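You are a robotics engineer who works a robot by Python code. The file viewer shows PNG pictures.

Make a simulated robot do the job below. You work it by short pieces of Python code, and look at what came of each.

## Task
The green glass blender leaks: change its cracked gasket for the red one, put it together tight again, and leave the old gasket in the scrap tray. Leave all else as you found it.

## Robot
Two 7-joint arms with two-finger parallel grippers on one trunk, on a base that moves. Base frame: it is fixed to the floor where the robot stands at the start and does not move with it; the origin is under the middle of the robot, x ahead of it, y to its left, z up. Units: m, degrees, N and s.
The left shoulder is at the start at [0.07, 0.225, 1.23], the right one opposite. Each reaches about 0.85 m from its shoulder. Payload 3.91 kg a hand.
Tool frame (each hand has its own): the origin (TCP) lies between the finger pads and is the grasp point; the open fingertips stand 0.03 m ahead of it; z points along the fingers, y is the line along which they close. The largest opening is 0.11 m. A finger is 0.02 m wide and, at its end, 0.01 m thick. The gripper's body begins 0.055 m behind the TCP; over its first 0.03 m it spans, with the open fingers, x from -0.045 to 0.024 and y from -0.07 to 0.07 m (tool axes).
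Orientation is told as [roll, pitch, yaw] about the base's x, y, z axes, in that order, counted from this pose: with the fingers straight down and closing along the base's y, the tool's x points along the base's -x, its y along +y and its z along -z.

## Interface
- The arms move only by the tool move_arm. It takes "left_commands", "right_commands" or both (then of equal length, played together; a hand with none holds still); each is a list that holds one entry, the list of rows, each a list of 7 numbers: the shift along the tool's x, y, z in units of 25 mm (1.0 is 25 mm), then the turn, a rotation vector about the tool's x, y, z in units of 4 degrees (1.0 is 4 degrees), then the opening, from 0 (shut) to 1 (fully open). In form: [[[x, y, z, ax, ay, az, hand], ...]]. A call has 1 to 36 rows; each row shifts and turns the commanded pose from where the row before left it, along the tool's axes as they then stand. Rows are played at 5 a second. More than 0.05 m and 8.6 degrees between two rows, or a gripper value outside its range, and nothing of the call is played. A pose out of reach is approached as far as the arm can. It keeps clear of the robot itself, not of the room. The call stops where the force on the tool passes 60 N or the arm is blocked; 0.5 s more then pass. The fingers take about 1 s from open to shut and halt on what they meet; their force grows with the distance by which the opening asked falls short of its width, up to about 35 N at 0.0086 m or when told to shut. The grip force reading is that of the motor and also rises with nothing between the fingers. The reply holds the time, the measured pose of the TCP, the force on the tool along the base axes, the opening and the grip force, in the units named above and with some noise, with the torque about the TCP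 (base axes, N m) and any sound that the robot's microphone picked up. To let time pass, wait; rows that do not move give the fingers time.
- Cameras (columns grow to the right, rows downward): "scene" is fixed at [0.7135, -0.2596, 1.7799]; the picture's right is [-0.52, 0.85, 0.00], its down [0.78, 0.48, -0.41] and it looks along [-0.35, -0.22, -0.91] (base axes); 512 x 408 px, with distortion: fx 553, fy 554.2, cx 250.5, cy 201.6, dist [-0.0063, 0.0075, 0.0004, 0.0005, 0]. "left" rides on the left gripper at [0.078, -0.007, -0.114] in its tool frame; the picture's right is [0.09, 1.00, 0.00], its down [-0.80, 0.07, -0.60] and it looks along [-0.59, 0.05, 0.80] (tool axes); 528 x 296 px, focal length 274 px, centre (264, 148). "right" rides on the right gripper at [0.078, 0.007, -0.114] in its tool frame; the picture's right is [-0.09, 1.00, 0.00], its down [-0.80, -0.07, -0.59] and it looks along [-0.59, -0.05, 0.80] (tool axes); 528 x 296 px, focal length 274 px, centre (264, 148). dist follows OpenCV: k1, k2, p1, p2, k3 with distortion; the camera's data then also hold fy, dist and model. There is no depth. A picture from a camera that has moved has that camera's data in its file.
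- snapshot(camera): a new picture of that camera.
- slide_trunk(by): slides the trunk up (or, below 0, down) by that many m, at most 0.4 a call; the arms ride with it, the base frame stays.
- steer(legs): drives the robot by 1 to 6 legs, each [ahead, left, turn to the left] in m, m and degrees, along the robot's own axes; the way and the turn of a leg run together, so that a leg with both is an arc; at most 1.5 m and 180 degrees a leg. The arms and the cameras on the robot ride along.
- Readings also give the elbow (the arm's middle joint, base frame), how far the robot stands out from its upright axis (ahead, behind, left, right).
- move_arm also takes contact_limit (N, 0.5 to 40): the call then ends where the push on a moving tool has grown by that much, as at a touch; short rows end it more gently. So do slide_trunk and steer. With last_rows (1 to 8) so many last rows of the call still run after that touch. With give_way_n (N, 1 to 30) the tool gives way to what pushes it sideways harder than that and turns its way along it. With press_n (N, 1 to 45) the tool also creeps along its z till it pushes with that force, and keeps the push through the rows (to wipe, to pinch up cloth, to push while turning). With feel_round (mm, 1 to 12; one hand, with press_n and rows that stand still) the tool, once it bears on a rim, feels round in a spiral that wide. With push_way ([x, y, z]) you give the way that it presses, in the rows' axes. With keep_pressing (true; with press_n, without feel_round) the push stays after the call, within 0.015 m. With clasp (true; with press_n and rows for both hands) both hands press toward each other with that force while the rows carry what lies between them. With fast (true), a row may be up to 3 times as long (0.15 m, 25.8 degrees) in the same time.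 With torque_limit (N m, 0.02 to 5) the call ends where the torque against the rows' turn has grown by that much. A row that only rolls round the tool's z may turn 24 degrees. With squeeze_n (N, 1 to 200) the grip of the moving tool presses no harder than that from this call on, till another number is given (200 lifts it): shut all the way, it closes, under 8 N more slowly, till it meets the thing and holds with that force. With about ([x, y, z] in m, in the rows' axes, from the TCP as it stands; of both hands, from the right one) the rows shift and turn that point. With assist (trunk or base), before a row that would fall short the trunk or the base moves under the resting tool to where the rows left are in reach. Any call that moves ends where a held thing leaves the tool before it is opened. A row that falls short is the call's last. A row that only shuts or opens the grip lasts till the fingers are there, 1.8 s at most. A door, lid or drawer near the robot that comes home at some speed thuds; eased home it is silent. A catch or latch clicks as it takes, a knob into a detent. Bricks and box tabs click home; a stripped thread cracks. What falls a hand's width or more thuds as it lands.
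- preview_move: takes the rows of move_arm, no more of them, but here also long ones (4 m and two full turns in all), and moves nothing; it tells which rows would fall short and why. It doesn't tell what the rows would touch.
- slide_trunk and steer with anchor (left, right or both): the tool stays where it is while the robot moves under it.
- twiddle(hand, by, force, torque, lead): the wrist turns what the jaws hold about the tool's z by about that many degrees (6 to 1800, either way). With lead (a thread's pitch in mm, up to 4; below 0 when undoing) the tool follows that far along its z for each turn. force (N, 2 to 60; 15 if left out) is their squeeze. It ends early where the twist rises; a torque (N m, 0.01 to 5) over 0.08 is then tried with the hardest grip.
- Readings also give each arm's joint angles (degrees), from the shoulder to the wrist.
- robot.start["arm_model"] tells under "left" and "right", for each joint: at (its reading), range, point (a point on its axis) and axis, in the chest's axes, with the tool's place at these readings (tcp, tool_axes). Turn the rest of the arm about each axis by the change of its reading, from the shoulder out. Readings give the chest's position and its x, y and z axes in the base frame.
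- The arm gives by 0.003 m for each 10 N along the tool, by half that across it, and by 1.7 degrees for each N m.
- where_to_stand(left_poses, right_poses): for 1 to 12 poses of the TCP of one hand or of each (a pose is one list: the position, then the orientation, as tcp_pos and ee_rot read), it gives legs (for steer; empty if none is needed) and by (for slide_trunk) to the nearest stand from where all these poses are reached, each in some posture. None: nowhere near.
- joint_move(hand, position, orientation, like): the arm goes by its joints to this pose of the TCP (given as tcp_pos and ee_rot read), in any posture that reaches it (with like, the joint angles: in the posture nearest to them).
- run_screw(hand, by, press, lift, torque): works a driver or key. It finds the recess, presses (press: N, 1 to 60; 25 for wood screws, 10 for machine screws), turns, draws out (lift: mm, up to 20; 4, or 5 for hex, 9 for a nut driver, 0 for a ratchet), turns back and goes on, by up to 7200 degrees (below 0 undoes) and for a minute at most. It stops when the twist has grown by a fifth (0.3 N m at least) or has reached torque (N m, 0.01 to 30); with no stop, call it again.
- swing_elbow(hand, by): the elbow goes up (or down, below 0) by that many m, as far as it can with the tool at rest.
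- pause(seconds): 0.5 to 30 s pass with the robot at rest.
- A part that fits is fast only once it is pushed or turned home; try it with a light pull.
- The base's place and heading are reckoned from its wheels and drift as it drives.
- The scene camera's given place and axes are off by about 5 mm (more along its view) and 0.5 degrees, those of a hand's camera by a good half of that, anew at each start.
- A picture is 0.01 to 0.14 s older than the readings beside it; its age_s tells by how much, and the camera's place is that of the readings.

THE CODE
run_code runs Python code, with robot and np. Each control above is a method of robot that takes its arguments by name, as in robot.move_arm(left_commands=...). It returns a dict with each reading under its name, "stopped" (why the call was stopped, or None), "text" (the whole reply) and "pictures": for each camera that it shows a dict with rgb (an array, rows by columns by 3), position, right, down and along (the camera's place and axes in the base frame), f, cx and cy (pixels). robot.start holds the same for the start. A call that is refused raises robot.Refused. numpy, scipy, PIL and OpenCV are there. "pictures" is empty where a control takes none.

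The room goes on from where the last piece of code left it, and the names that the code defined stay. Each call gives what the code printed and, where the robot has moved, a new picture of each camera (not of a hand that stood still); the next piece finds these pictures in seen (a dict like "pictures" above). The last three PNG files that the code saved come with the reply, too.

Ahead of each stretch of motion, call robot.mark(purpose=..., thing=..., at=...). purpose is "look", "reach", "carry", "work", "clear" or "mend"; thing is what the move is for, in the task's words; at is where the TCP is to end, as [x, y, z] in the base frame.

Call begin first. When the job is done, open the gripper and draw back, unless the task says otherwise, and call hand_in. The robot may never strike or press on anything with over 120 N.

Request:
begin()

```text
The code runs in /workdir/runs/start0.
time: 0.0
left_tcp_pos: [0.5008, -0.0239, 1.1006]
left_ee_rot: [0.2, 0.1, 0.0]
left_wrist_force: [-0.1, 0.0, 0.0]
left_ft_torque: [0.01, 0.0, 0.01]
left_gripper_width: 0.1102
left_grip_force: 0.0
left_joint angles: [142.3, -6.4, -138.1, 87.1, -35.7, 54.1, -172.2]
left_elbow: [0.2629, 0.1785, 1.4549]
right_tcp_pos: [0.1919, -0.5898, 1.0556]
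right_ee_rot: [0.2, 0.1, 0.0]
right_wrist_force: [0.7, -0.5, 0.2]
right_ft_torque: [-0.04, 0.01, 0.01]
right_gripper_width: 0.1099
right_grip_force: 0.2
right_joint angles: [39.4, 137.4, -59.2, 112.4, -67.7, 28.6, 80.8]
right_elbow: [-0.0551, -0.4394, 1.3984]
trunk travel left (down, up): [-0.725, 0.215]
robot x, y, heading: [0.0003, 0.0005, -0.0]
stands out: [0.547, 0.265, 0.283, 0.659]
chest position: [0.0029, -0.0032, 1.2299]
chest axes: [[1.0, 0.0, -0.0025], [0.0, 1.0, 0.0025], [0.0025, -0.0025, 1.0]]
at 0 s; pictures: scene, right, left
```

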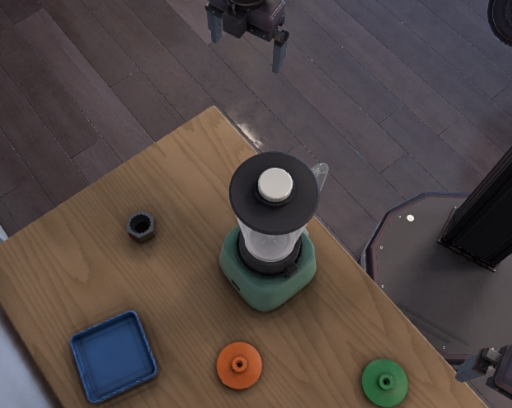

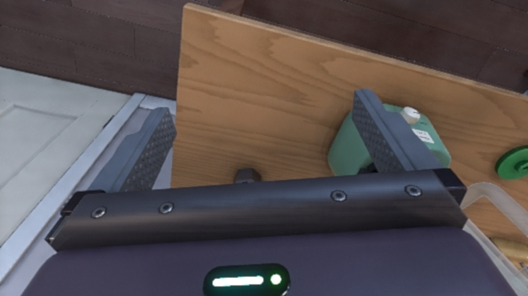

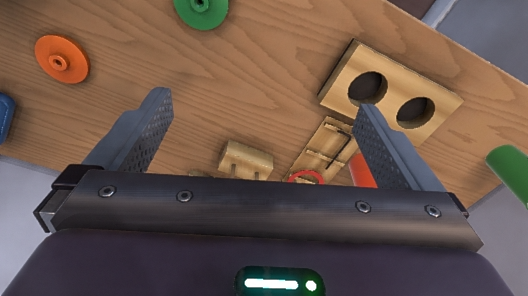

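```python
from PIL import Image
import numpy as np, json
print(robot.start.keys())
for k,v in robot.start['pictures'].items():
    print(k,{a:(b if a!='rgb' else b.shape) for a,b in v.items()})
    im=Image.fromarray(v['rgb']); im.resize((im.width*3,im.height*3),Image.LANCZOS).save(f'{k}0.png')
print(robot.start['arm_model'])
print([m for m in dir(robot) if not m.startswith('_')])
```

```text
dict_keys(['stopped', 'text', 'time', 'left_tcp_pos', 'left_ee_rot', 'left_wrist_force', 'left_ft_torque', 'left_gripper_width', 'left_grip_force', 'left_joint angles', 'left_elbow', 'right_tcp_pos', 'right_ee_rot', 'right_wrist_force', 'right_ft_torque', 'right_gripper_width', 'right_grip_force', 'right_joint angles', 'right_elbow', 'trunk travel left (down, up)', 'robot x, y, heading', 'stands out', 'chest position', 'chest axes', 'pictures', 'arm_model'])
scene {'position': array([ 0.7135, -0.2596,  1.7799]), 'right': array([-0.5235,  0.8521,  0.    ]), 'down': array([ 0.7767,  0.4772, -0.4111]), 'along': array([-0.3503, -0.2152, -0.9116]), 'f': 553.0, 'cx': 250.5, 'cy': 201.6, 'fy': 554.2, 'dist': array([-0.0063,  0.0075,  0.0004,  0.0005,  0.    ]), 'model': 'radial', 'age_s': 0.057, 'rgb': (408, 512, 3)}
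right {'position': array([ 0.113 , -0.5833,  1.1696]), 'right': array([0.0867, 0.9962, 0.0027]), 'down': array([ 0.8012, -0.0713,  0.5941]), 'along': array([ 0.5922, -0.0493, -0.8044]), 'f': 273.7, 'cx': 264.0, 'cy': 148.0, 'age_s': 0.021, 'rgb': (296, 528, 3)}
left {'position': array([ 0.4225, -0.0319,  1.215 ]), 'right': array([-0.0885,  0.9961,  0.0015]), 'down': array([0.8021, 0.0704, 0.5929]), 'along': array([ 0.5905,  0.0536, -0.8052]), 'f': 273.7, 'cx': 264.0, 'cy': 148.0, 'age_s': 0.028, 'rgb': (296, 528, 3)}
{'left': {'at': [142.3, -6.44, -138.13, 87.12, -35.68, 54.1, -172.18], 'range': [[-66.0, 170.0], [-23.0, 147.0], [-147.0, 147.0], [2.0, 144.0], [-84.0, 84.0], [-115.0, 115.0], [-172.0, 172.0]], 'point': [[0.0669, 0.1581, 0.0], [0.0669, 0.2281, -0.0002], [0.1214, 0.2182, 0.0707], [0.2595, 0.1818, 0.226], [0.4348, -0.0105, 0.1079], [0.4951, -0.0189, 0.0642], [0.4954, -0.0192, 0.0092]], 'axis': [[0.0, -1.0, 0.0025], [-0.7928, 0.0015, 0.6095], [-0.6057, 0.1101, -0.788], [0.58, 0.7391, -0.3425], [-0.5775, 0.0766, -0.8128], [0.1361, 0.9907, -0.0034], [-0.0041, 0.004, 1.0]], 'slides': [False, False, False, False, False, False, False], 'tcp': [0.4959, -0.0197, -0.1258], 'tool_axes': [[-1.0, 0.0, -0.0041], [0.0, 1.0, -0.004], [0.0041, -0.004, -1.0]]}, 'right': {'at': [39.41, 137.43, -59.17, 112.41, -67.74, 28.58, 80.82], 'range': [[-66.0, 170.0], [-23.0, 147.0], [-147.0, 147.0], [2.0, 144.0], [-84.0, 84.0], [-115.0, 115.0], [-172.0, 172.0]], 'point': [[0.0669, -0.1519, 0.0007], [0.0669, -0.2219, 0.0009], [0.0247, -0.2827, 0.0522], [-0.0585, -0.4371, 0.1694], [0.1912, -0.5477, 0.0855], [0.1857, -0.5834, 0.0197], [0.1859, -0.5836, -0.0353]], 'axis': [[0.0, -1.0, 0.0025], [-0.7711, -0.0016, -0.6367], [-0.4689, -0.6751, 0.5695], [0.4414, 0.3794, 0.8131], [-0.1418, -0.8653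, 0.4807], [0.9872, -0.1593, 0.0044], [0.0039, -0.0033, -1.0]], 'slides': [False, False, False, False, False, False, False], 'tcp': [0.1865, -0.584, -0.1703], 'tool_axes': [[-1.0, -0.0002, -0.0039], [-0.0002, 1.0, -0.0033], [0.0039, -0.0033, -1.0]]}}
['Refused', 'start']
at 0 s; pictures: scene0.png, right0.png, left0.png
```

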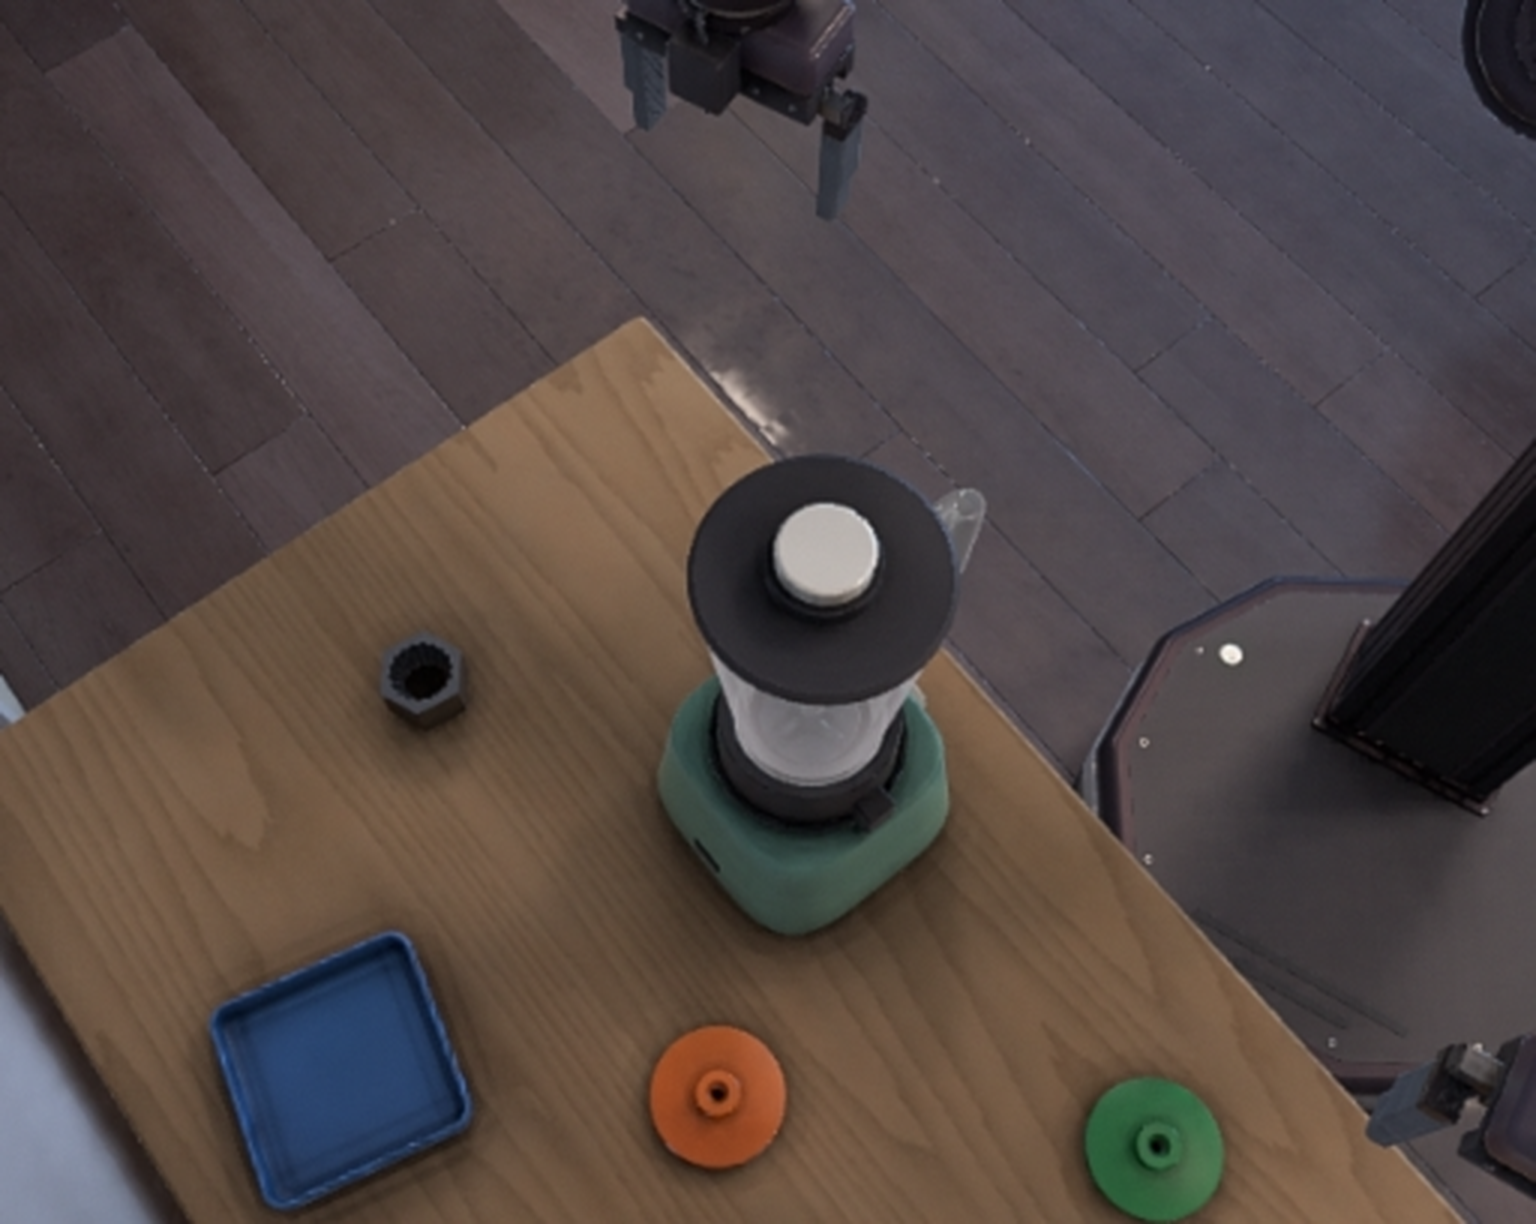

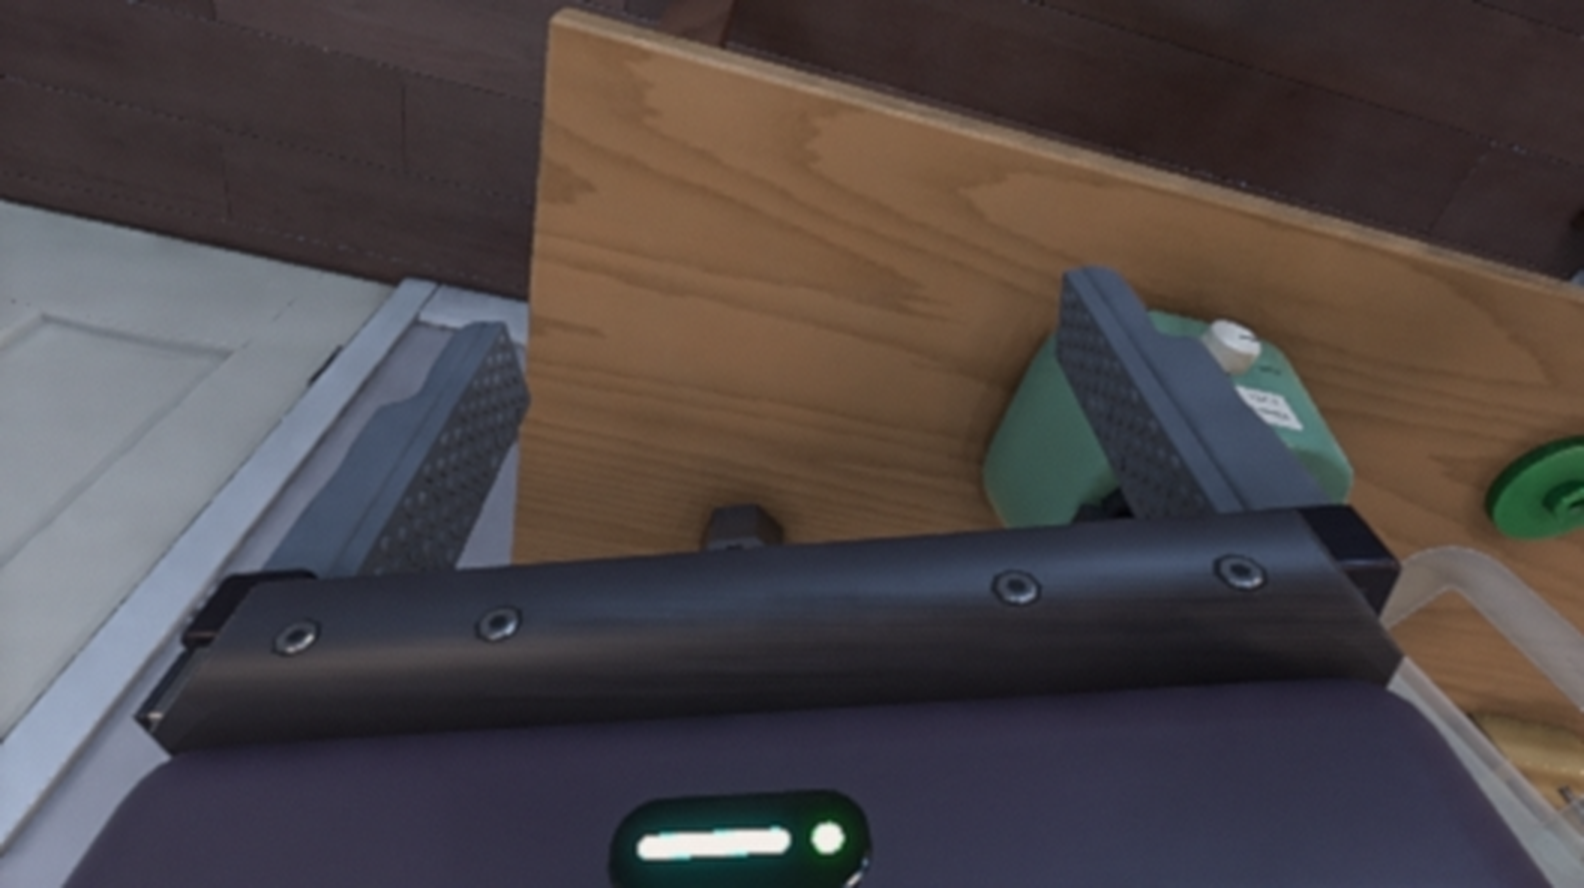

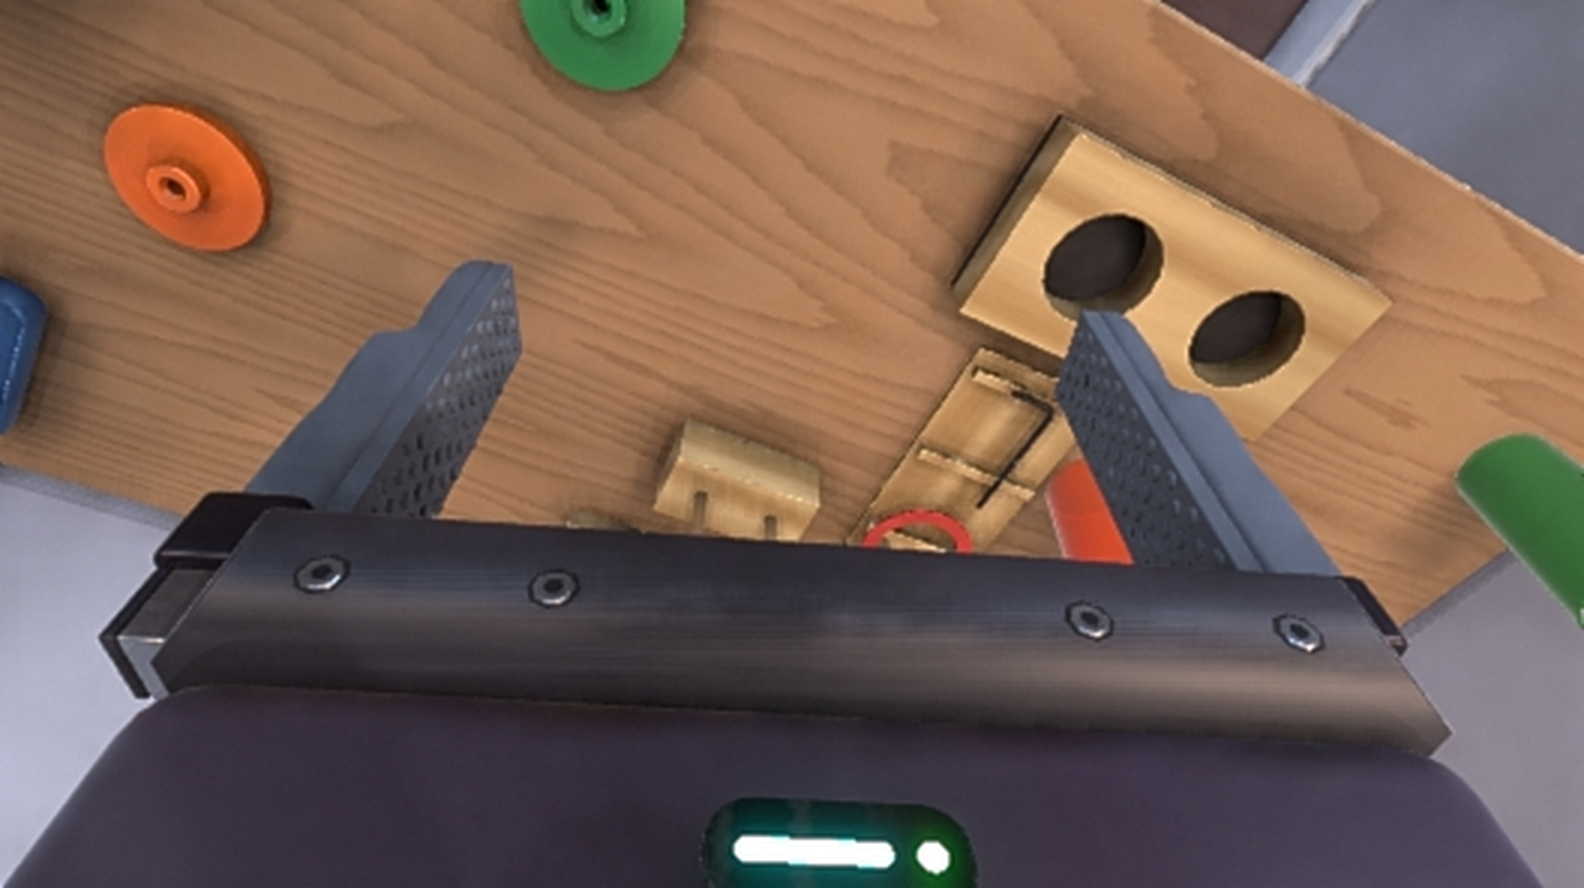

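```python
import cv2
from scipy.spatial.transform import Rotation as Rot
np.set_printoptions(precision=4,suppress=True,linewidth=150)
def ray(c,u,v):
    fy=c.get('fy',c['f'])
    x=(u-c['cx'])/c['f']; y=(v-c['cy'])/fy
    if 'dist' in c:
        K=np.array([[c['f'],0,c['cx']],[0,fy,c['cy']],[0,0,1]])
        x,y=cv2.undistortPoints(np.array([[[u,v]]],float),K,np.array(c['dist']))[0,0]
    d=np.array(c['right'])*x+np.array(c['down'])*y+np.array(c['along'])
    return np.array(c['position']),d/np.linalg.norm(d)
def onz(c,u,v,z):
    p,d=ray(c,u,v); return p+d*(z-p[2])/d[2]
def proj(c,P):
    P=np.atleast_2d(P)-c['position']
    x=P@c['right'];y=P@c['down'];z=P@c['along']
    x=x/z;y=y/z
    if 'dist' in c:
        k1,k2,p1,p2,k3=c['dist'];r2=x*x+y*y;f=1+k1*r2+k2*r2*r2+k3*r2**3
        x,y=x*f+2*p1*x*y+p2*(r2+2*x*x), y*f+p1*(r2+2*y*y)+2*p2*x*y
    return np.stack([x*c['f']+c['cx'],y*c.get('fy',c['f'])+c['cy']],1)
def tri(*obs):
    A=np.zeros((3,3));b=np.zeros(3);R=[]
    for c,u,v in obs:
        p,d=ray(c,u,v);M=np.eye(3)-np.outer(d,d);A+=M;b+=M@p;R.append((p,M))
    X=np.linalg.solve(A,b)
    return X,[round(float(np.linalg.norm(M@(X-p))),4) for p,M in R]
def crop(c,box,s,name):
    im=Image.fromarray(c['rgb'] if isinstance(c,dict) else c).crop(box); im.resize((int(im.width*s),int(im.height*s)),Image.BICUBIC).save(name)
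P0=robot.start['pictures'];S0,L0,R0=P0['scene'],P0['left'],P0['right']
print('orange',tri((S0,239.3,364.5),(L0,58,62.3)))
print('green',tri((S0,386,382),(L0,200,3)))
print('corner',tri((S0,213.5,105.5),(R0,185,5)))
for z in [0.75,0.8]:
  print(z,[onz(S0,*p,z) for p in [(213.5,105.5),(487,407),(0,243),(0,300),(62,407)]])
```

```text
orange (array([ 0.604 , -0.3503,  0.7739]), [0.0013, 0.0013])
green (array([ 0.4961, -0.1167,  0.7745]), [0.0005, 0.0005])
corner (array([ 0.1673, -0.692 ,  0.7597]), [0.0013, 0.0013])
0.75 [array([ 0.162 , -0.6948,  0.75  ]), array([0.4364, 0.0561, 0.75  ]), array([ 0.6537, -0.8784,  0.75  ]), array([ 0.7399, -0.8004,  0.75  ]), array([ 0.8263, -0.5781,  0.75  ])]
0.8 [array([ 0.1887, -0.6736,  0.8   ]), array([0.4498, 0.0408, 0.8   ]), array([ 0.6566, -0.8483,  0.8   ]), array([ 0.7386, -0.7741,  0.8   ]), array([ 0.8208, -0.5626,  0.8   ])]
at 0 s; pictures: none, as the robot has not moved
```

```python
def ortho(c,z,x0,x1,y0,y1,s=1000):
    xs=np.arange(x1,x0,-1/s);ys=np.arange(y1,y0,-1/s)
    X,Y=np.meshgrid(xs,ys,indexing='ij')
    P=np.stack([X.ravel(),Y.ravel(),np.full(X.size,z)],1)
    uv=proj(c,P); ok=((P-c['position'])@c['along'])>0.01
    uv[~ok]=-10
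    m=uv.reshape(X.shape+(2,)).astype(np.float32)
    im=cv2.remap(c['rgb'],m[...,0],m[...,1],cv2.INTER_CUBIC)
    return im
def grid(im,x0,x1,y0,y1,s=1000,st=0.1):
    im=im.copy()
    for x in np.arange(np.ceil(x0/st)*st,x1,st):
        r=int((x1-x)*s); cv2.line(im,(0,r),(im.shape[1],r),(255,255,0),1); cv2.putText(im,f'{x:.2f}',(2,r-2),0,0.45,(255,255,255),1)
    for y in np.arange(np.ceil(y0/st)*st,y1,st):
        r=int((y1-y)*s); cv2.line(im,(r,0),(r,im.shape[0]),(255,255,0),1); cv2.putText(im,f'{y:.2f}',(r+2,12),0,0.45,(255,255,255),1)
    return im
B=(0.1,1.2,-0.95,0.8)
a=ortho(S0,0.757,*B,s=800);b=ortho(L0,0.757,*B,s=800)
m=a.sum(2)>0
c=np.where(m[...,None],a,b)
Image.fromarray(grid(c,*B,s=800)).save('top.png')
crop(S0,(200,135,350,325),7,'bl.png')
crop(R0,(320,80,528,296),6,'r.png')
```

```text
at 0 s; pictures: top.png, bl.png, r.png
```

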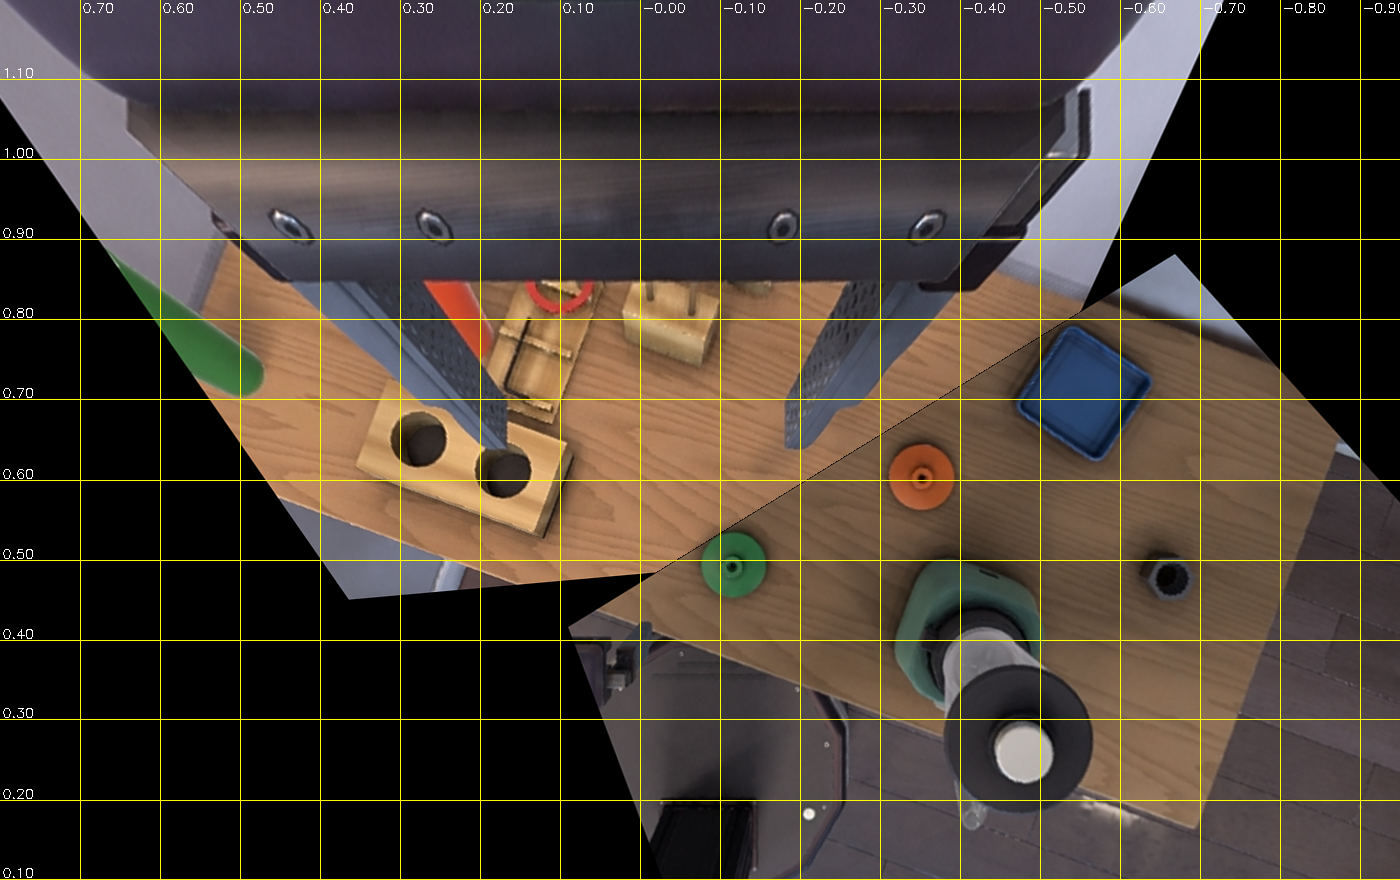

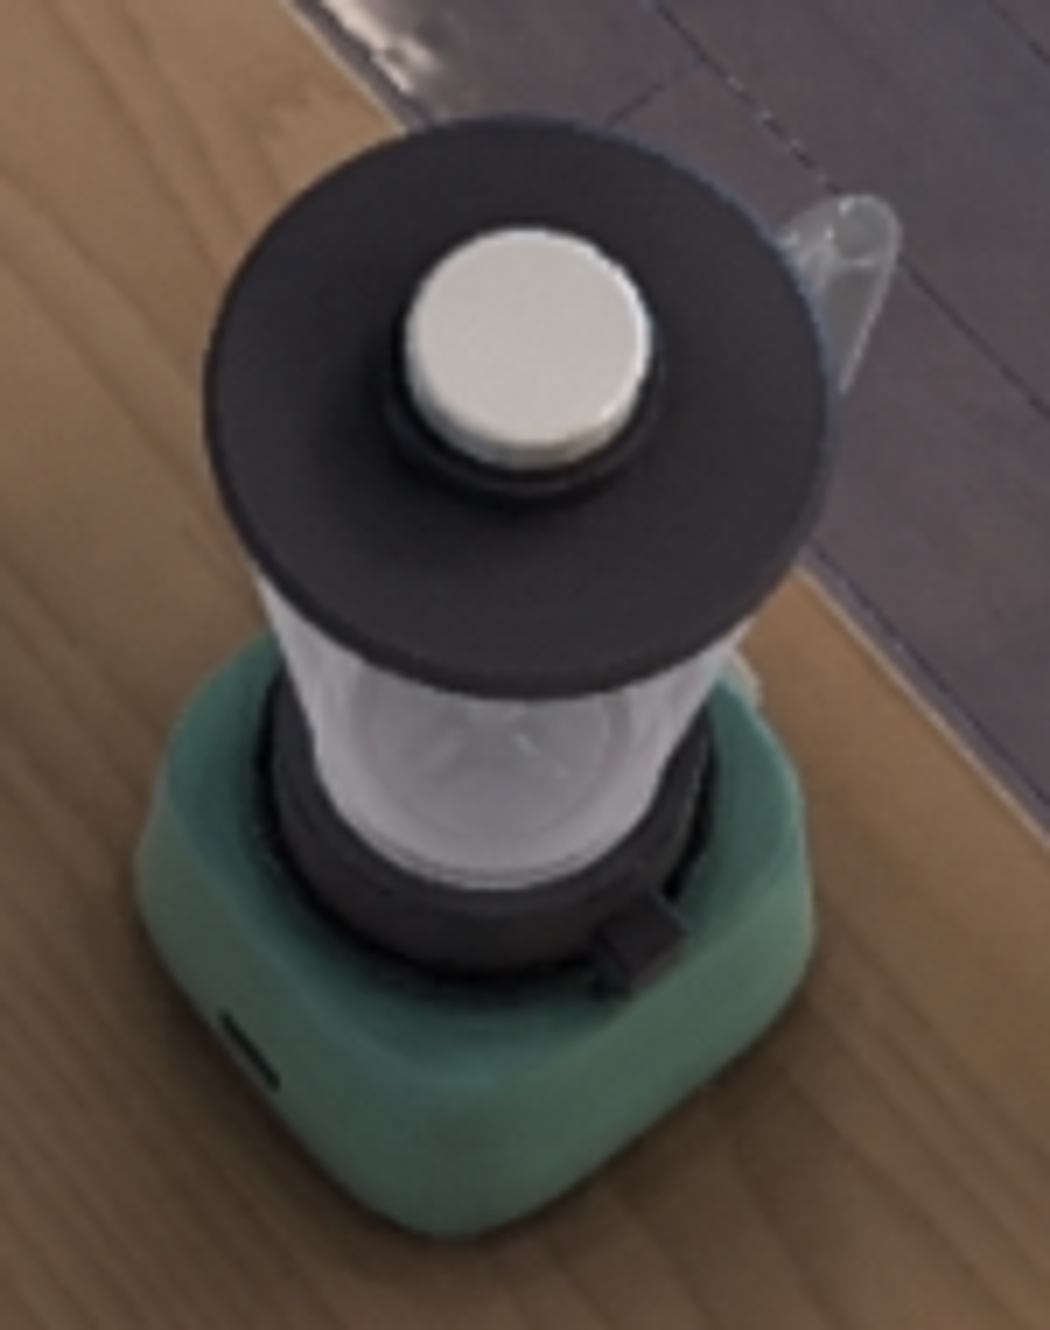

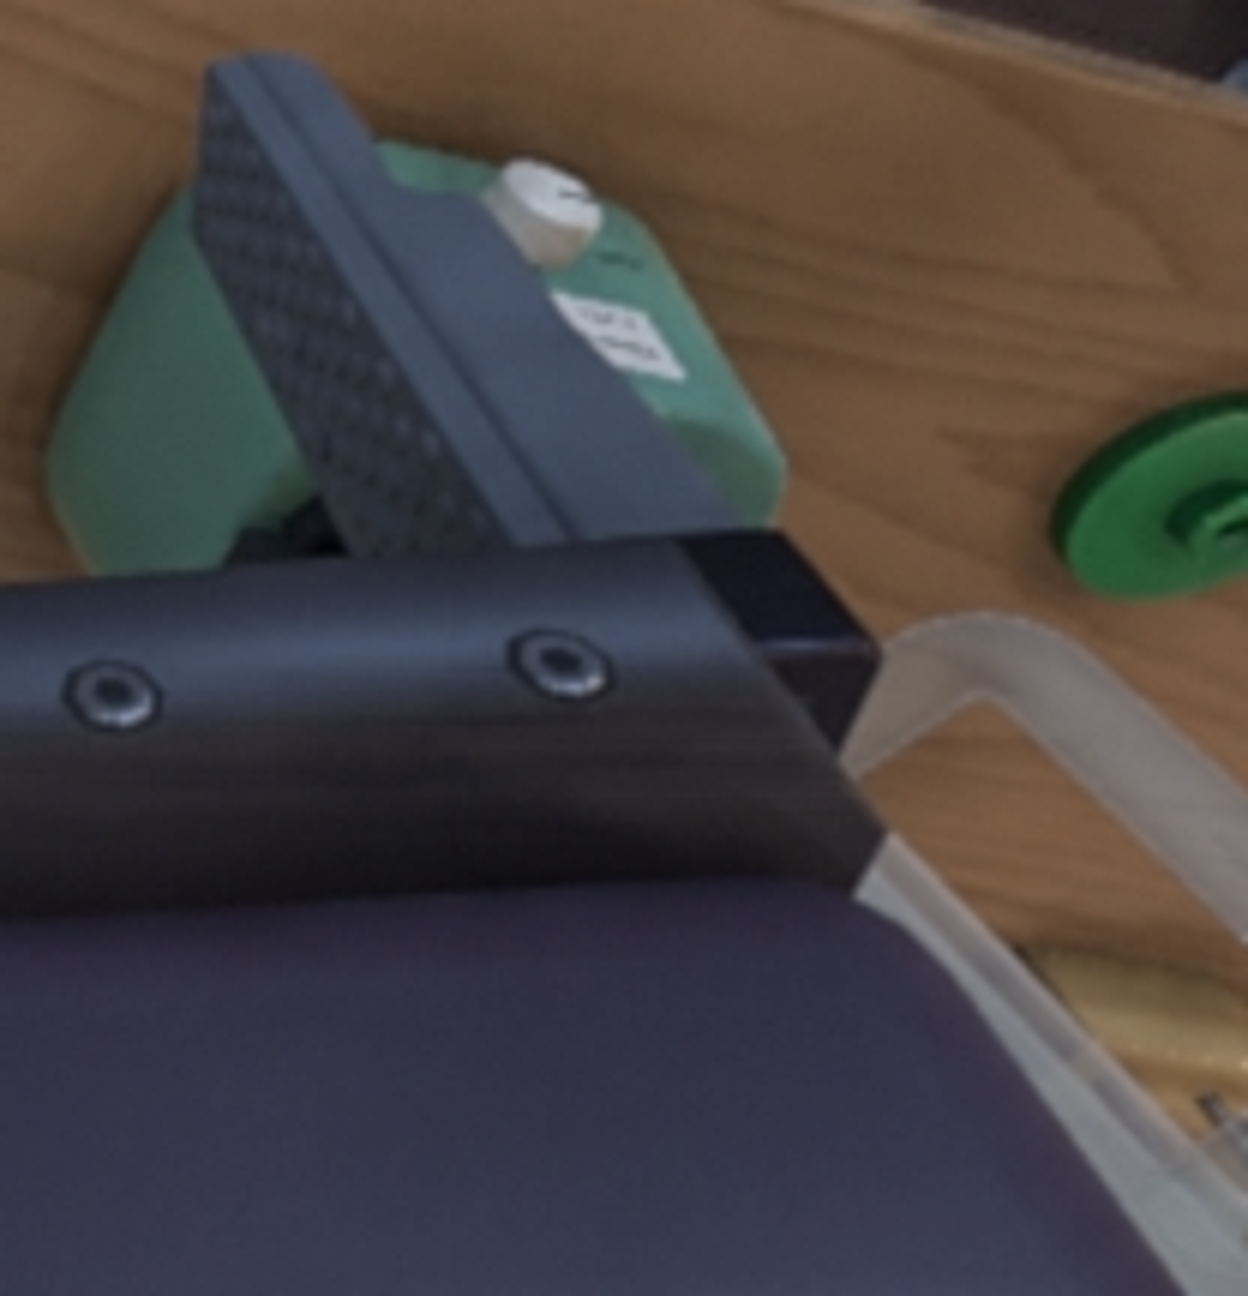

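```python
from scipy.optimize import least_squares
from scipy.spatial.transform import Slerp
RD=np.diag([-1.,1,-1])
def e2R(e): return Rot.from_euler('xyz',e,degrees=True).as_matrix()@RD
def R2e(R): return Rot.from_matrix(R@RD).as_euler('xyz',degrees=True)
def Rz(a): return Rot.from_euler('z',a,degrees=True).as_matrix()
def Ry(a): return Rot.from_euler('y',a,degrees=True).as_matrix()
def Rx(a): return Rot.from_euler('x',a,degrees=True).as_matrix()
ST={k:v for k,v in robot.start.items()}
def upd(r):
    for k,v in r.items():
        if k!='pictures': ST[k]=v
    return r
def pose(h): return np.array(ST[h+'_tcp_pos'],float),e2R(ST[h+'_ee_rot'])
AM=robot.start['arm_model']
def fk(h,q,chest=None,cax=None,full=False):
    m=AM[h];T=np.eye(4);pts=[]
    for i in range(7):
        a=np.array(m['axis'][i]);a=a/np.linalg.norm(a);p=np.array(m['point'][i])
        pts.append(T[:3,:3]@p+T[:3,3])
        R=Rot.from_rotvec(a*np.radians(q[i]-m['at'][i])).as_matrix()
        Ti=np.eye(4);Ti[:3,:3]=R;Ti[:3,3]=p-R@p;T=T@Ti
    p=T[:3,:3]@np.array(m['tcp'])+T[:3,3];R=T[:3,:3]@np.array(m['tool_axes']).T
    c=np.array(ST['chest position'] if chest is None else chest);C=np.array(ST['chest axes']).T if cax is None else cax
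    if full: return c+C@p,C@R,[c+C@x for x in pts]
    return c+C@p,C@R
for h in ['left','right']:
    p,R,pts=fk(h,ST[h+'_joint angles'],full=True);print(p,R2e(R));
    print(np.array(fk(h,[0]*7,np.zeros(3),np.eye(3),True)[2]),*fk(h,[0]*7,np.zeros(3),np.eye(3)),sep='\n')
def ik(h,p,R,q0,chest=None,cax=None,w=0.0005,mar=3):
    rg=np.array(AM[h]['range']);lo,hi=rg[:,0]+mar,rg[:,1]-mar;q0=np.clip(q0,lo+.01,hi-.01)
    def f(q):
        a,b=fk(h,q,chest,cax)
        return np.r_[(a-p)*10,Rot.from_matrix(b@R.T).as_rotvec()*2,w*(q-q0)*0.1]
    s=least_squares(f,q0,bounds=(lo,hi),max_nfev=60)
    return s.x,np.linalg.norm(s.fun[:3])/10,np.degrees(np.linalg.norm(s.fun[3:6])/2)
def circ(cx,cy,z,r,n=72):
    a=np.linspace(0,2*np.pi,n+1);return np.stack([cx+r*np.cos(a),cy+r*np.sin(a),np.full(n+1,z)],1)
def overlay(c,curves,box,s,name,cols=None):
    im=Image.fromarray(c['rgb']).crop(box);im=np.array(im.resize((int(im.width*s),int(im.height*s)),Image.BICUBIC))
    cols=cols or [(255,255,0),(0,255,255),(255,0,255),(0,255,0),(255,128,0)]
    for i,P in enumerate(curves):
        uv=(proj(c,P)+0.5-np.array(box[:2]))*s
        if len(uv)==1: cv2.circle(im,tuple(int(x) for x in uv[0]),3,cols[i%len(cols)],-1)
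        else: cv2.polylines(im,[uv.astype(np.int32)],False,cols[i%len(cols)],1)
    Image.fromarray(im).save(name)
for (u,v) in [(274,193),(275.5,183.5),(269.5,243)]:
    print([onz(S0,u,v,z) for z in (0.88,0.92,1.05,1.08,1.11)])
```

```text
[ 0.4986 -0.0227  1.1031] [-0.1358 -0.1047  0.0041]
[[ 0.0669  0.1581  0.    ]
 [ 0.0669  0.2281 -0.0002]
 [ 0.0671  0.2279 -0.0901]
 [ 0.0876  0.2274 -0.3001]
 [ 0.0683  0.2267 -0.5852]
 [ 0.0686  0.2265 -0.6602]
 [ 0.0686  0.2265 -0.7152]]
[ 0.0689  0.2262 -0.8502]
[[-1.     -0.0001  0.0025]
 [-0.      1.     -0.0023]
 [-0.0025 -0.0023 -1.    ]]
[ 0.1891 -0.5867  1.0574] [ 0.001  -0.0916  0.0444]
[[ 0.0669 -0.1519  0.0007]
 [ 0.0669 -0.2219  0.0009]
 [ 0.0672 -0.2221 -0.0892]
 [ 0.0876 -0.2226 -0.2991]
 [ 0.0683 -0.2234 -0.5841]
 [ 0.0685 -0.2235 -0.6592]
 [ 0.0686 -0.2237 -0.7142]]
[ 0.069  -0.224  -0.8492]
[[-1.     -0.      0.0024]
 [-0.      1.     -0.0026]
 [-0.0024 -0.0026 -1.    ]]
[array([ 0.3312, -0.4449,  0.88  ]), array([ 0.3482, -0.4367,  0.92  ]), array([ 0.4034, -0.4099,  1.05  ]), array([ 0.4161, -0.4037,  1.08  ]), array([ 0.4289, -0.3975,  1.11  ])]
[array([ 0.3134, -0.4522,  0.88  ]), array([ 0.3312, -0.4437,  0.92  ]), array([ 0.389 , -0.4158,  1.05  ]), array([ 0.4023, -0.4094,  1.08  ]), array([ 0.4157, -0.403 ,  1.11  ])]
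[array([ 0.4172, -0.4031,  0.88  ]), array([ 0.4304, -0.3967,  0.92  ]), array([ 0.4732, -0.376 ,  1.05  ]), array([ 0.483 , -0.3712,  1.08  ]), array([ 0.4929, -0.3664,  1.11  ])]
at 0 s; pictures: none, as the robot has not moved
```

```python
from scipy.interpolate import PchipInterpolator
OP={'left':1.0,'right':1.0}
def interp_path(p0,R0,o0,wps,n=None,step=0.035,ang=6.5,ease=True,smooth=True):
    # wps: list of (p,R,opening); returns poses per row
    P=[np.array(p0)]+[np.array(w[0],float) for w in wps];Rs=[R0]+[w[1] for w in wps];O=[o0]+[w[2] for w in wps]
    L=[max(np.linalg.norm(P[i+1]-P[i])/step,np.degrees(Rot.from_matrix(Rs[i].T@Rs[i+1]).magnitude())/ang,0.05) for i in range(len(wps))]
    s=np.r_[0,np.cumsum(L)]
    if n is None: n=int(np.ceil(s[-1]))+(2 if ease else 0)
    if ease and n>=4:
        v=np.ones(n);v[0]=v[-1]=0.35;v[1]=v[-2]=0.75
    else: v=np.ones(n)
    t=np.clip(np.cumsum(v)/v.sum()*s[-1],0,s[-1])
    fp=PchipInterpolator(s,np.array(P)) if smooth else (lambda x:np.stack([np.interp(x,s,np.array(P)[:,k]) for k in range(3)],-1))
    RR=Slerp(s,Rot.from_matrix(np.array(Rs)))(t).as_matrix()
    return [(fp(x),RR[i],float(np.interp(x,s,O))) for i,x in enumerate(t)]
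def to_rows(p,R,poses):
    rows=[]
    for q,Q,o in poses:
        d=R.T@(q-p)/0.025;w=np.degrees(Rot.from_matrix(R.T@Q).as_rotvec())/4
        rows.append([float(x) for x in d]+[float(x) for x in w]+[float(np.clip(o,0,1))]);p,R=q,Q
    return rows
def plan(h,wps,**k):
    p,R=pose(h);return to_rows(p,R,interp_path(p,R,OP[h],wps,**k))
def show(r,hs=('left','right')):
    print('t',r.get('time'),'stopped:',r.get('stopped'))
    for h in hs:
        print(h,r[h+'_tcp_pos'],r[h+'_ee_rot'],'F',r[h+'_wrist_force'],'T',r[h+'_ft_torque'],'w',r[h+'_gripper_width'],'g',r[h+'_grip_force'],'q',r[h+'_joint angles'])
    known=('time','left_','right_','trunk travel','robot x','stands out','chest ')
    for l in r['text'].split('\n'):
        if not l.startswith(known): print('  >',l)
def go(left=None,right=None,**k):
    a={}
    if left is not None: a['left_commands']=[left]
    if right is not None: a['right_commands']=[right]
    r=robot.move_arm(**a,**k);upd(r)
    if left is not None: OP['left']=left[-1][6]
    if right is not None: OP['right']=right[-1][6]
    show(r,[h for h,x in (('left',left),('right',right)) if x is not None]);return r
def prev(left=None,right=None):
    a={}
    if left is not None: a['left_commands']=[left]
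    if right is not None: a['right_commands']=[right]
    r=robot.preview_move(**a);print(r['text']);return r
AX=np.array([0.415,-0.405])
def hv(a): return np.array([np.cos(np.radians(a)),np.sin(np.radians(a)),0])
pl=np.r_[AX,0.985]-0.175*hv(-8);Rl=e2R([0,-50,-8])
print(pl,ik('right',pl,Rl,np.array(ST['right_joint angles'])))
rows=plan('right',[(pl,Rl,1.0)]);print(len(rows));r=prev(right=rows);print(r.keys())
```

```text
[ 0.2417 -0.3806  0.985 ] (array([-30.8514, 125.3485, -83.5378, 141.    ,  81.    ,  -4.5359,  79.9777]), np.float64(0.03721104465015449), np.float64(9.224024869868286))
10
right hand would fall short: row 6, 7, 8, 9, 10 (row 6: joint 2, 5 at its end (1 is at the shoulder); short by 0.025 m and 6.0 degrees; the last pose is in reach with the trunk moved by 0.1 m; with assist the robot looks for a place from which the rows are in reach)
dict_keys(['stopped', 'text', 'right hand would fall short', 'pictures'])
at 0 s; pictures: scene
```

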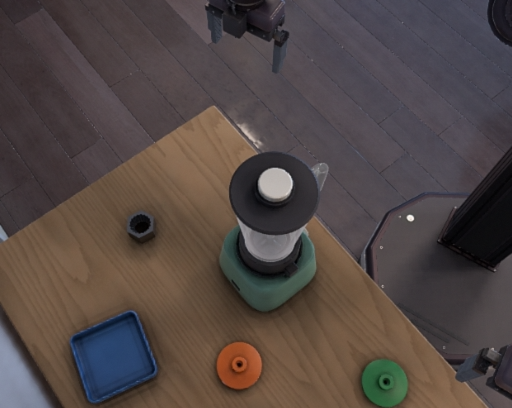

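```python
for az,d,z,pt in [(25,0.18,1.0,-48),(30,0.18,1.0,-50),(35,0.18,1.0,-52),(40,0.18,0.99,-55)]:
    pl=np.r_[AX,z]-d*hv(az);Rl=e2R([0,pt,az])
    print(az,pl,ik('right',pl,Rl,np.array(ST['right_joint angles'])))
    rows=plan('right',[(pl,Rl,1.0)]);print(len(rows));r=prev(right=rows)
```

```text
25 [ 0.2519 -0.4811  1.    ] (array([ 55.2252, 143.9998, -97.6172, 126.5666,  -8.7231,  34.6189,  63.5459]), np.float64(2.406239867049491e-06), np.float64(0.0005540306013737989))
11
every row is in reach
30 [ 0.2591 -0.495   1.    ] (array([ 71.9223, 141.1332, -98.2137, 119.9424, -28.363 ,  39.0027,  52.8857]), np.float64(3.448827848729622e-07), np.float64(0.00019640801134337266))
11
every row is in reach
35 [ 0.2676 -0.5082  1.    ] (array([ 70.5112, 136.2562, -97.6826, 113.7654, -27.9588,  45.2409,  49.611 ]), np.float64(3.4291702827541596e-07), np.float64(0.00019828826401085742))
12
every row is in reach
40 [ 0.2771 -0.5207  0.99  ] (array([ 69.4413, 130.1796, -99.4325, 106.4464, -25.8047,  51.7949,  46.0162]), np.float64(3.860904537442038e-07), np.float64(0.00021789618097742334))
13
every row is in reach
at 0 s; pictures: scene
```

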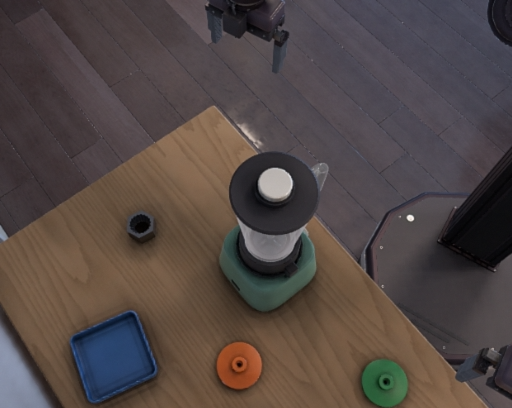

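```python
az=28;pl=np.r_[AX,0.985]-0.18*hv(az);Rl=e2R([0,-50,az])
robot.mark(purpose="look",thing="blender jar, its collar and lock",at=[float(x) for x in pl])
r=go(right=plan('right',[(pl,Rl,1.0)]))
R1=r['pictures']['right'];S1=r['pictures']['scene']
crop(R1,(100,0,440,200),4.5,'r.png')
```

```text
t 2.7 stopped: None
right [0.2573, -0.4881, 0.9846] [0.0, -50.0, 28.1] F [0.4, -0.6, 0.8] T [-0.01, 0.03, 0.01] w 0.1099 g 0.0 q [73.5, 142.5, -101.8, 121.9, -27.0, 35.8, 52.4]
  > right joints allow a turn about the tool's z of: [130.0, -250.0]
Traceback (most recent call last):
  File "code7", line 5, in <module>
    R1=r['pictures']['right'];S1=r['pictures']['scene']
       ~~~~~~~~~~~~~^^^^^^^^^
KeyError: 'right'
at 3 s; pictures: scene, right
```

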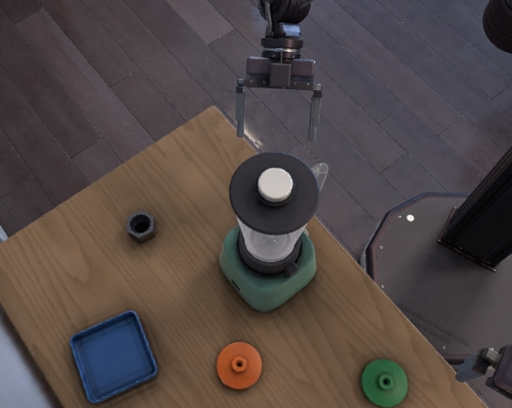

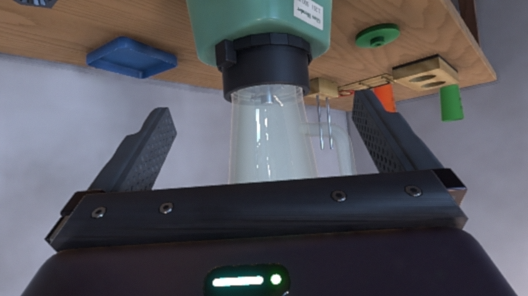

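```python
def snap(cam,n=4):
    cs=[]
    for i in range(n):
        r=robot.snapshot(camera=cam);cs.append(r['pictures'][cam])
    c=dict(cs[-1]);c['rgb']=np.clip(np.mean([x['rgb'].astype(float) for x in cs],0)+.5,0,255).astype(np.uint8)
    for k in ('position','right','down','along'): c[k]=np.mean([x[k] for x in cs],0)
    return c
def cropg(c,box,s,name,gam=1.0,rot=0,tick=None):
    a=(255*(c['rgb']/255.)**gam).astype(np.uint8)
    im=Image.fromarray(a).crop(box); im=im.resize((int(im.width*s),int(im.height*s)),Image.BICUBIC)
    if rot: im=im.rotate(rot,expand=True)
    im.save(name)
R1=snap('right');print(robot.snapshot(camera='right').keys())
cropg(R1,(180,0,380,190),7,'r.png',0.6,180)
cropg(R1,(300,10,480,160),7,'r2.png',0.8,180)
```

```text
dict_keys(['stopped', 'text', 'taken', 'pictures'])
at 3 s; pictures: r.png, r2.png
```

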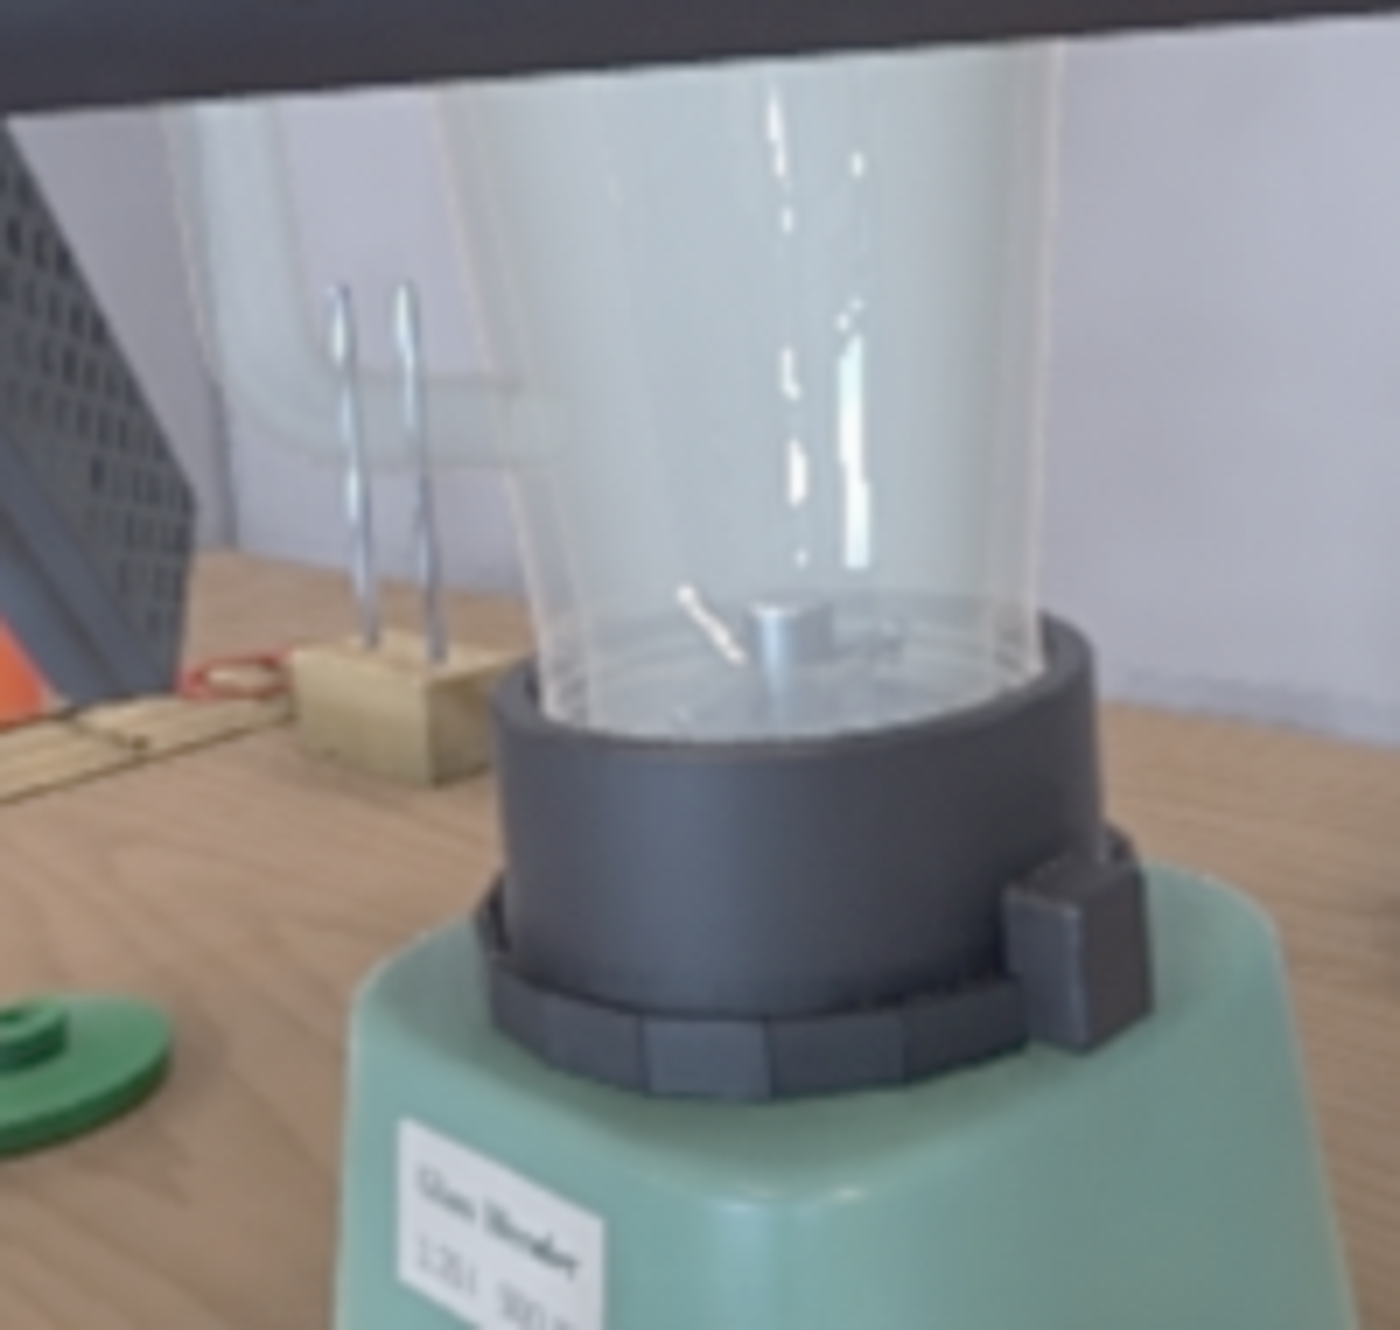

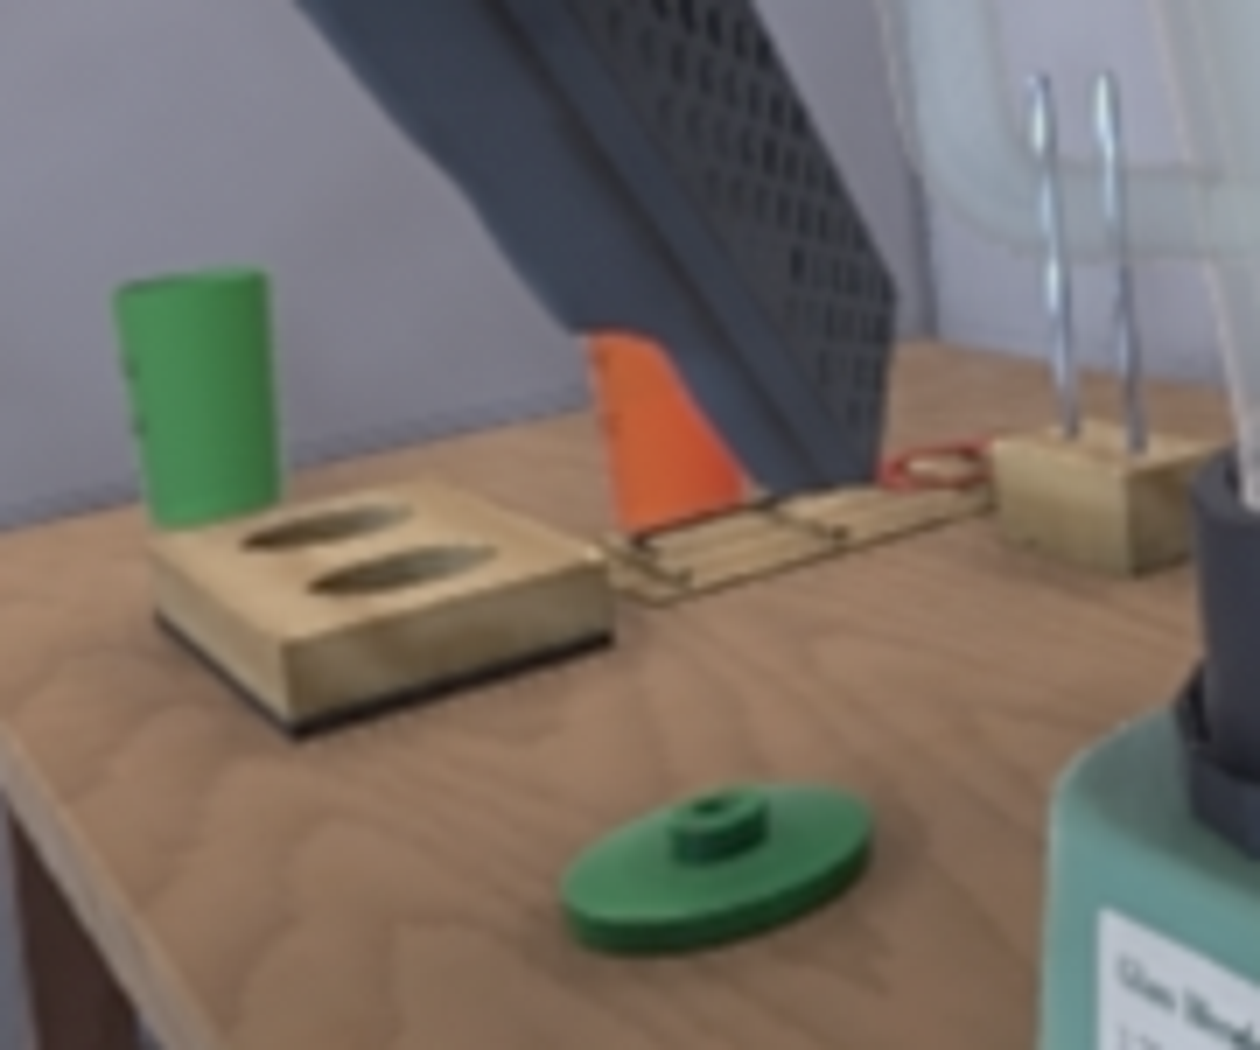

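```python
R1=snap('right',12);S1=snap('scene',12)
cropg(R1,(205,25,260,85),18,'r.png',0.5,180)
cropg(S1,(265,240,315,290),20,'s.png',0.5)
cropg(S1,(215,205,325,300),11,'s2.png',0.6)
```

```text
at 3 s; pictures: r.png, s.png, s2.png
```

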